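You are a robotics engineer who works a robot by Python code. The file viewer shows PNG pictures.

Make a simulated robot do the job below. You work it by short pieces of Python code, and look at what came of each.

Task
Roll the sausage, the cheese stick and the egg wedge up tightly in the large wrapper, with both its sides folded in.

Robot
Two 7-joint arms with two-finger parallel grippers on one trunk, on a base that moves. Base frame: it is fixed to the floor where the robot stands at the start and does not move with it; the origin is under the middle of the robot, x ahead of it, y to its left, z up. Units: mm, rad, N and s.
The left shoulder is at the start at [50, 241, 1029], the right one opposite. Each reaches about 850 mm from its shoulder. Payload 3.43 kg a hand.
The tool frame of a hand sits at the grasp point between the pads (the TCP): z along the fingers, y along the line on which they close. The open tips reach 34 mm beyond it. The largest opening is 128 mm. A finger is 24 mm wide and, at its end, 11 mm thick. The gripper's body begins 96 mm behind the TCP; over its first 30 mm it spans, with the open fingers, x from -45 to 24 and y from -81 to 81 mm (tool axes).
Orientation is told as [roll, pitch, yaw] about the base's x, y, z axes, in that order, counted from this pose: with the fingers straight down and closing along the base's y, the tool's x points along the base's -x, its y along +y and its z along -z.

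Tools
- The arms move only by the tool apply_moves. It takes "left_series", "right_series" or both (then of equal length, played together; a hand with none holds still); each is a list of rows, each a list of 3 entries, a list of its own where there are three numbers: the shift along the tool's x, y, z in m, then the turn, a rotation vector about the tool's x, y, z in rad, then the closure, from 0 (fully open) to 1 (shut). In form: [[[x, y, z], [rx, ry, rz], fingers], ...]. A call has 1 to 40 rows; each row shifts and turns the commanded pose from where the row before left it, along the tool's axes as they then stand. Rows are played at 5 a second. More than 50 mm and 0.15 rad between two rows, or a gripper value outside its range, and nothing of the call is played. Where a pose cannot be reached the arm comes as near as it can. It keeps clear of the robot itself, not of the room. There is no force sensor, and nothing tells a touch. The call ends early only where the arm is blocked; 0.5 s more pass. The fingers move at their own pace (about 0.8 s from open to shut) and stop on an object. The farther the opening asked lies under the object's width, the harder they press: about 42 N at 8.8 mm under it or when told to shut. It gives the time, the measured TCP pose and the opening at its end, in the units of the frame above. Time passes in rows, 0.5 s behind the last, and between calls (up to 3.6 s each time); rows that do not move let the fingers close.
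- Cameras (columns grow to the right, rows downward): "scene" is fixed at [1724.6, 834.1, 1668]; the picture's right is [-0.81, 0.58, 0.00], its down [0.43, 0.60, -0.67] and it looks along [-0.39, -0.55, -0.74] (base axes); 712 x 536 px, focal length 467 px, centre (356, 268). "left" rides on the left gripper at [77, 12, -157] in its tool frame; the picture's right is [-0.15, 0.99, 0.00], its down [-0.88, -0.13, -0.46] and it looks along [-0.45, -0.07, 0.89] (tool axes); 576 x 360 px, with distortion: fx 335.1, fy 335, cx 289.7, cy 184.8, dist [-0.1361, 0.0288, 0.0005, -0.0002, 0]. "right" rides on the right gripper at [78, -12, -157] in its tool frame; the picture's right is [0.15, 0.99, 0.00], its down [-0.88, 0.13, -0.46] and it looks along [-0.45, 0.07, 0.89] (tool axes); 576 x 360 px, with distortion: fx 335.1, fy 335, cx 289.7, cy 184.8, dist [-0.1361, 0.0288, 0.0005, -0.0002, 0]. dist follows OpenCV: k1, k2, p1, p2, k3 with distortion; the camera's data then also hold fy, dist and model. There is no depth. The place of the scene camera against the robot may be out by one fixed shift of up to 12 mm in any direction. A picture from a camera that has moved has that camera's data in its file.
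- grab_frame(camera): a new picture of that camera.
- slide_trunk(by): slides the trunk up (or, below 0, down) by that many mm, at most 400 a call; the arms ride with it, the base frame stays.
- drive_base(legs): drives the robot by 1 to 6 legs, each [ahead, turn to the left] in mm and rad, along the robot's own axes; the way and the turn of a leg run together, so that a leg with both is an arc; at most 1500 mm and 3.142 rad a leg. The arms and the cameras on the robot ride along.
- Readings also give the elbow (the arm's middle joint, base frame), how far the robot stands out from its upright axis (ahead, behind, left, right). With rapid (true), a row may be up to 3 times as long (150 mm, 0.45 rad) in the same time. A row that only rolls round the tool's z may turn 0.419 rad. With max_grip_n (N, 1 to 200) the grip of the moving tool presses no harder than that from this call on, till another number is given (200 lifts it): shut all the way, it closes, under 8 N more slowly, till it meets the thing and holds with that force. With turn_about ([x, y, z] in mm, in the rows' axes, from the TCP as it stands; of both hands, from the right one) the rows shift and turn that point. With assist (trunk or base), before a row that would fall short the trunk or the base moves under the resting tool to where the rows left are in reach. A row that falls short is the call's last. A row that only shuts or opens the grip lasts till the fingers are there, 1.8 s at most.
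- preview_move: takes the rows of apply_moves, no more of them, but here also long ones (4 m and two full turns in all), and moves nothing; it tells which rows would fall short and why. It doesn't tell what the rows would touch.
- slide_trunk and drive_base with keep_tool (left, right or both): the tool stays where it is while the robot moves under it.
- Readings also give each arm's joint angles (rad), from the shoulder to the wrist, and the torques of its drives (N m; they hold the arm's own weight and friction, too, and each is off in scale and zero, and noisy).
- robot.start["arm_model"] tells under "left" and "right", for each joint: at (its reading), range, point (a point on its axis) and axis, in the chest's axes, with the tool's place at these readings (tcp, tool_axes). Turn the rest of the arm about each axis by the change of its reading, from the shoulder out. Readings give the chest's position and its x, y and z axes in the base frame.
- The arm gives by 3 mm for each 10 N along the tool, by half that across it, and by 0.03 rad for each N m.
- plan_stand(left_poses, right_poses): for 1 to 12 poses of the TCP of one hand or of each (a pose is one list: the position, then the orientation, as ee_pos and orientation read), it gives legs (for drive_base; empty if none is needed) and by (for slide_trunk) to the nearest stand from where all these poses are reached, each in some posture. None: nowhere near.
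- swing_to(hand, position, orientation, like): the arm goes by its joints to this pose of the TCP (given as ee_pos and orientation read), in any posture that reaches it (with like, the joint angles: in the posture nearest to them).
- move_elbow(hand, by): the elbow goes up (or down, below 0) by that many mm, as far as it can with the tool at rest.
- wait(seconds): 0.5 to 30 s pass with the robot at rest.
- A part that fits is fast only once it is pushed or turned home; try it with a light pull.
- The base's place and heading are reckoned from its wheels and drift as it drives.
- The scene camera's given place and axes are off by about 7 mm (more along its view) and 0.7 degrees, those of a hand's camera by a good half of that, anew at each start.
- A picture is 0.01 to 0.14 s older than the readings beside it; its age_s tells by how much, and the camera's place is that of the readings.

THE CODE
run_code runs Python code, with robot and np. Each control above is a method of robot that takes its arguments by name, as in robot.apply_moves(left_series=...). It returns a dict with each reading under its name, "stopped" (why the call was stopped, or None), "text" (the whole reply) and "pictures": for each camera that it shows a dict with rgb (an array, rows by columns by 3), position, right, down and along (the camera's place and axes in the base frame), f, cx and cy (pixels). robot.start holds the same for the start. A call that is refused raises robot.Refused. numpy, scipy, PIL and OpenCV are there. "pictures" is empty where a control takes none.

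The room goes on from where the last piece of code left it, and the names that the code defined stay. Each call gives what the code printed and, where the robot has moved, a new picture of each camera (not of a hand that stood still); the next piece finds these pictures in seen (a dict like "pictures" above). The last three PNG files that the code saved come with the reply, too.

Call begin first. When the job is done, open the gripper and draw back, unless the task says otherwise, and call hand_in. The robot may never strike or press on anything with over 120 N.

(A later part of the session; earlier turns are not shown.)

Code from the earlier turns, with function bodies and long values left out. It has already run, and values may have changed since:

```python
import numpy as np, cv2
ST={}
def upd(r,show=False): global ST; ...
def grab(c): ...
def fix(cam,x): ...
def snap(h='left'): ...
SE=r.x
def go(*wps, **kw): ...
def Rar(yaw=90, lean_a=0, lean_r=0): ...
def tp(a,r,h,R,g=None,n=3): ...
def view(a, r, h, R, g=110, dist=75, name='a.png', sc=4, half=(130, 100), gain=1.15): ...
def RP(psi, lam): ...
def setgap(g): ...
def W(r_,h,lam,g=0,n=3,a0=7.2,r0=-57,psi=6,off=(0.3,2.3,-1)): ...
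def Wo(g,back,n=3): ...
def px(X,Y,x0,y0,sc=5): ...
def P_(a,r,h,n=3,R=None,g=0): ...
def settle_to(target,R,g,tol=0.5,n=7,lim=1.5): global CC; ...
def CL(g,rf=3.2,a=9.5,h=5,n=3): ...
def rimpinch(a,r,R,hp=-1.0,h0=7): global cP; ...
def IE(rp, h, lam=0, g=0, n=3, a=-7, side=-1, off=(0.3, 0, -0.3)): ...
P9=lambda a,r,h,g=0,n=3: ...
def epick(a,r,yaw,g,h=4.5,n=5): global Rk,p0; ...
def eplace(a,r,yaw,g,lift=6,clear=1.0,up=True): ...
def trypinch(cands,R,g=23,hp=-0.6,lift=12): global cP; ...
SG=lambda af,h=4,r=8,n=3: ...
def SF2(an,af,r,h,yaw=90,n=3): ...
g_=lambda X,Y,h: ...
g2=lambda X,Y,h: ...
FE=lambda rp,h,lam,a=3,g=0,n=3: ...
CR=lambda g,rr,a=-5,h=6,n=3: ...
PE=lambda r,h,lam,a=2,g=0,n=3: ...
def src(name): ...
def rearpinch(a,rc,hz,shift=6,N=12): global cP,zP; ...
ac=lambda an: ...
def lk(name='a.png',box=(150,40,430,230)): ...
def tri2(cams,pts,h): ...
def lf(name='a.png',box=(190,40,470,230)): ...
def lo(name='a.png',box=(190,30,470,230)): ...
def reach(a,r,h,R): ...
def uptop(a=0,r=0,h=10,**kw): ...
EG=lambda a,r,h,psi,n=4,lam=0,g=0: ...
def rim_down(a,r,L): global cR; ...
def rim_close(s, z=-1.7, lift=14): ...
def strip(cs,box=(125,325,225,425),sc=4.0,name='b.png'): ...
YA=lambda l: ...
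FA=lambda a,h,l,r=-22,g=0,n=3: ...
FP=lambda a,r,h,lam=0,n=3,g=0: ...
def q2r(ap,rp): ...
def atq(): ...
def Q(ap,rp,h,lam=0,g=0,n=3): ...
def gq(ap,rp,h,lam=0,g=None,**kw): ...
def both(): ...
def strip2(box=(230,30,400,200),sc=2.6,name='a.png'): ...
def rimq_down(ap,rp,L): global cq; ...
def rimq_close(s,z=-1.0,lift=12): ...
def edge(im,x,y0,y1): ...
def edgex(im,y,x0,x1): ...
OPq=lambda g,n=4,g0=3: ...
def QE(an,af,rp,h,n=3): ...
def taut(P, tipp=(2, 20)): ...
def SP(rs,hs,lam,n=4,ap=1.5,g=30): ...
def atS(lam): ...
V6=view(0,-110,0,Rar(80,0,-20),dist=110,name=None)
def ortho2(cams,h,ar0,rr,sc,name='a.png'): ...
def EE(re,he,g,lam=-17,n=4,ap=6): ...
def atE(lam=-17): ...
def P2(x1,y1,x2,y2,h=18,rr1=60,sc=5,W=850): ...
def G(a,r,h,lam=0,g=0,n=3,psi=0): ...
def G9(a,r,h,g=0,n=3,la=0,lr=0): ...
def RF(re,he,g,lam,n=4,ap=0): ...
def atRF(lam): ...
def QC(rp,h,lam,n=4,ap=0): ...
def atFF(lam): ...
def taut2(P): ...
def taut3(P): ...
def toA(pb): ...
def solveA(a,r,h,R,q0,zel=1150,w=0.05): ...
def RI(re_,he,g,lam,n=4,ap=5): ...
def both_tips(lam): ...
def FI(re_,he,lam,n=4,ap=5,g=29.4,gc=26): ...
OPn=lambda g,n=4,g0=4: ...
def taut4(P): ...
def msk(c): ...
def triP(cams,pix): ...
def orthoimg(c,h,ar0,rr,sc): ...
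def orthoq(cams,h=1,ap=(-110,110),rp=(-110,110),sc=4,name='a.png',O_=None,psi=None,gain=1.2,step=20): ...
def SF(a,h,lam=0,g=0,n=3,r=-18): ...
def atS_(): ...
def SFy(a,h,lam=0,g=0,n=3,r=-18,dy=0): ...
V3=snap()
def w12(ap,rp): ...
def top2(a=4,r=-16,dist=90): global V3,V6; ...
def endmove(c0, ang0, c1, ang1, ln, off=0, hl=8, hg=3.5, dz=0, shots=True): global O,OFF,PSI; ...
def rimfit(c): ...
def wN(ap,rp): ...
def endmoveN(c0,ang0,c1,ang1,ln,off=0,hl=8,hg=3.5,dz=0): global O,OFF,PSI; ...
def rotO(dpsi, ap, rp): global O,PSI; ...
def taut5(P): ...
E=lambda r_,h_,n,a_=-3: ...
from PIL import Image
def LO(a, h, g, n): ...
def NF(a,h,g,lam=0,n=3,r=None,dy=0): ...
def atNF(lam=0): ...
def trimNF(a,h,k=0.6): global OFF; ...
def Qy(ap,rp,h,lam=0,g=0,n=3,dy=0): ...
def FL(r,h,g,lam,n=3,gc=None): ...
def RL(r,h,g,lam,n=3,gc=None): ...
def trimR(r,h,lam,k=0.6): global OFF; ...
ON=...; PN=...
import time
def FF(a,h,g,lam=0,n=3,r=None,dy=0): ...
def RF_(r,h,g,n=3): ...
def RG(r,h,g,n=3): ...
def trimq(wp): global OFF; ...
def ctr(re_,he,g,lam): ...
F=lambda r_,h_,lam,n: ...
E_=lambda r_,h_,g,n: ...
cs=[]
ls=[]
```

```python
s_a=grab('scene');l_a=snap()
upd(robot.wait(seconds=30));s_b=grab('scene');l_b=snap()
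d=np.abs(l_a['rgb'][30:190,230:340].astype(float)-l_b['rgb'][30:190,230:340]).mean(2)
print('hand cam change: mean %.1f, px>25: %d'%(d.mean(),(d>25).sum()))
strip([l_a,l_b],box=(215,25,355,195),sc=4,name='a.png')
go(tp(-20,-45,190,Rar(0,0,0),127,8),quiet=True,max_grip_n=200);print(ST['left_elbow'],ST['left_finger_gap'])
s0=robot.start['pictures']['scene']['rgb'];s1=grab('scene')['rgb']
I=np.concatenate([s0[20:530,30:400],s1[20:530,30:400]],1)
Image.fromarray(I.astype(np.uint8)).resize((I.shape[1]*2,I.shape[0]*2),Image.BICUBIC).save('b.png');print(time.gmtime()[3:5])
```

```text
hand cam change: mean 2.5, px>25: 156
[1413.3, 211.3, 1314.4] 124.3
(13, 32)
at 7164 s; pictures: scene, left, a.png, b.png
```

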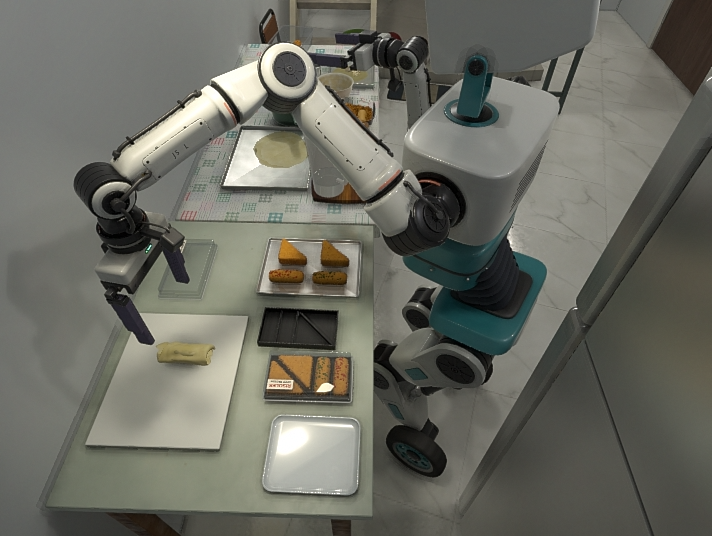

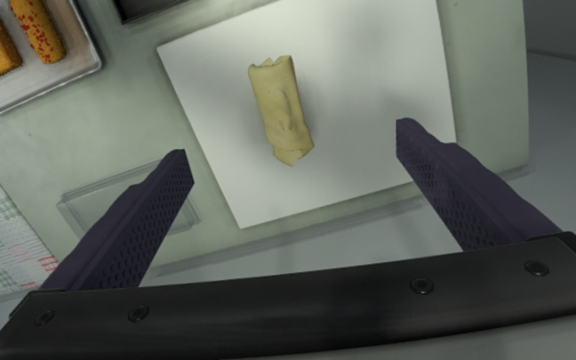

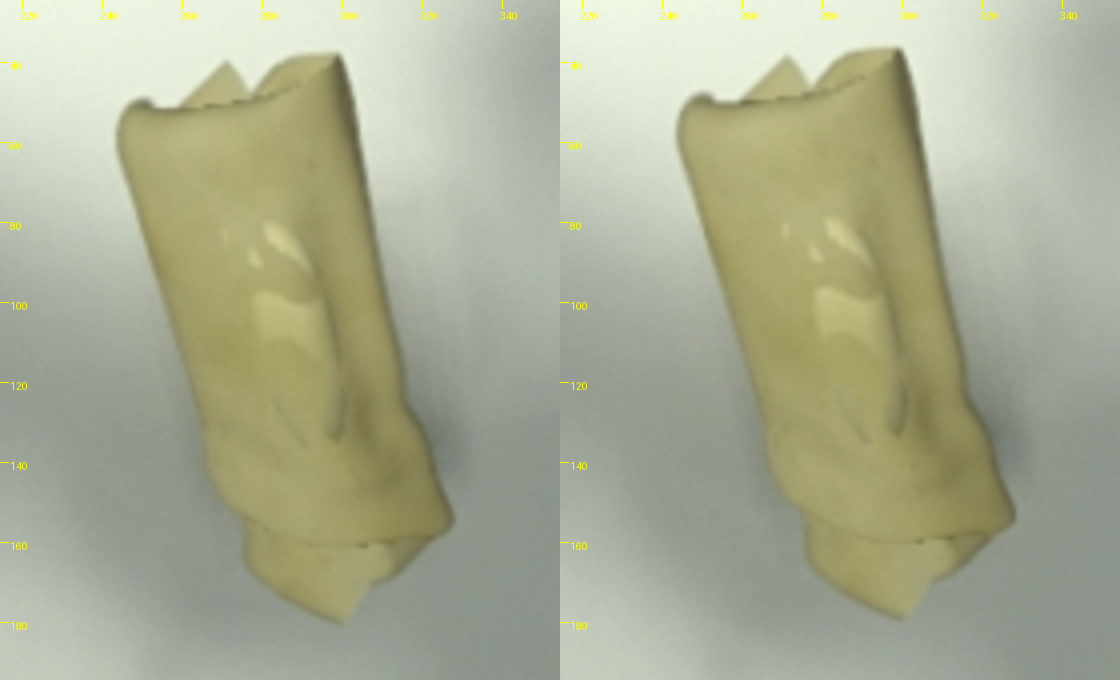

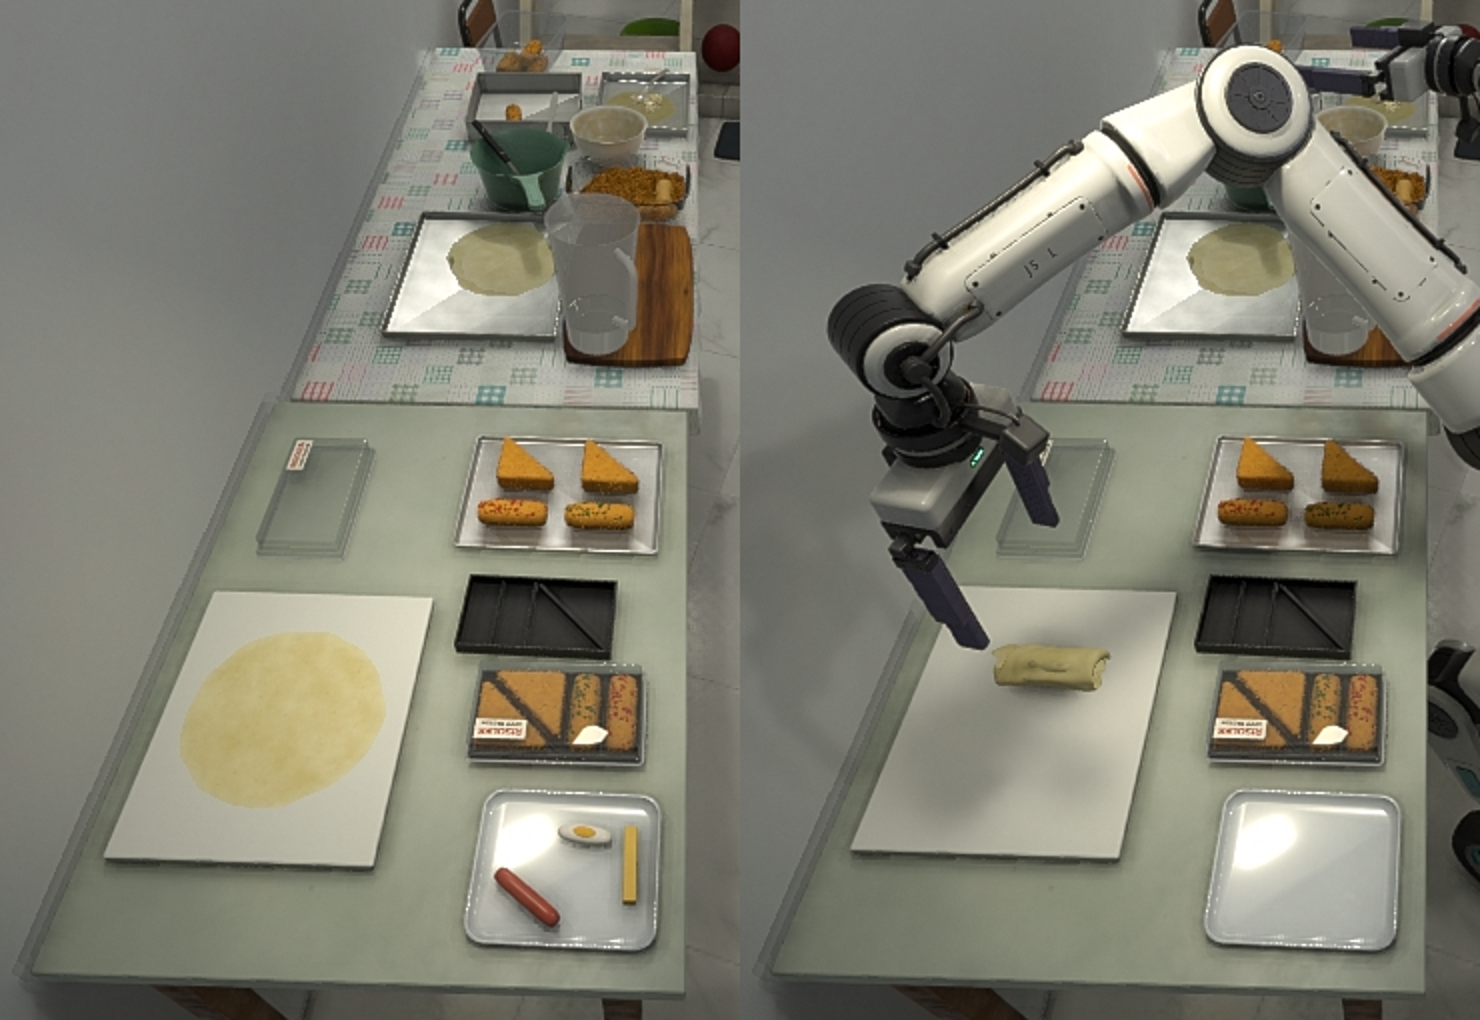

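Request:
hand_in()

```text
Handed in.
```

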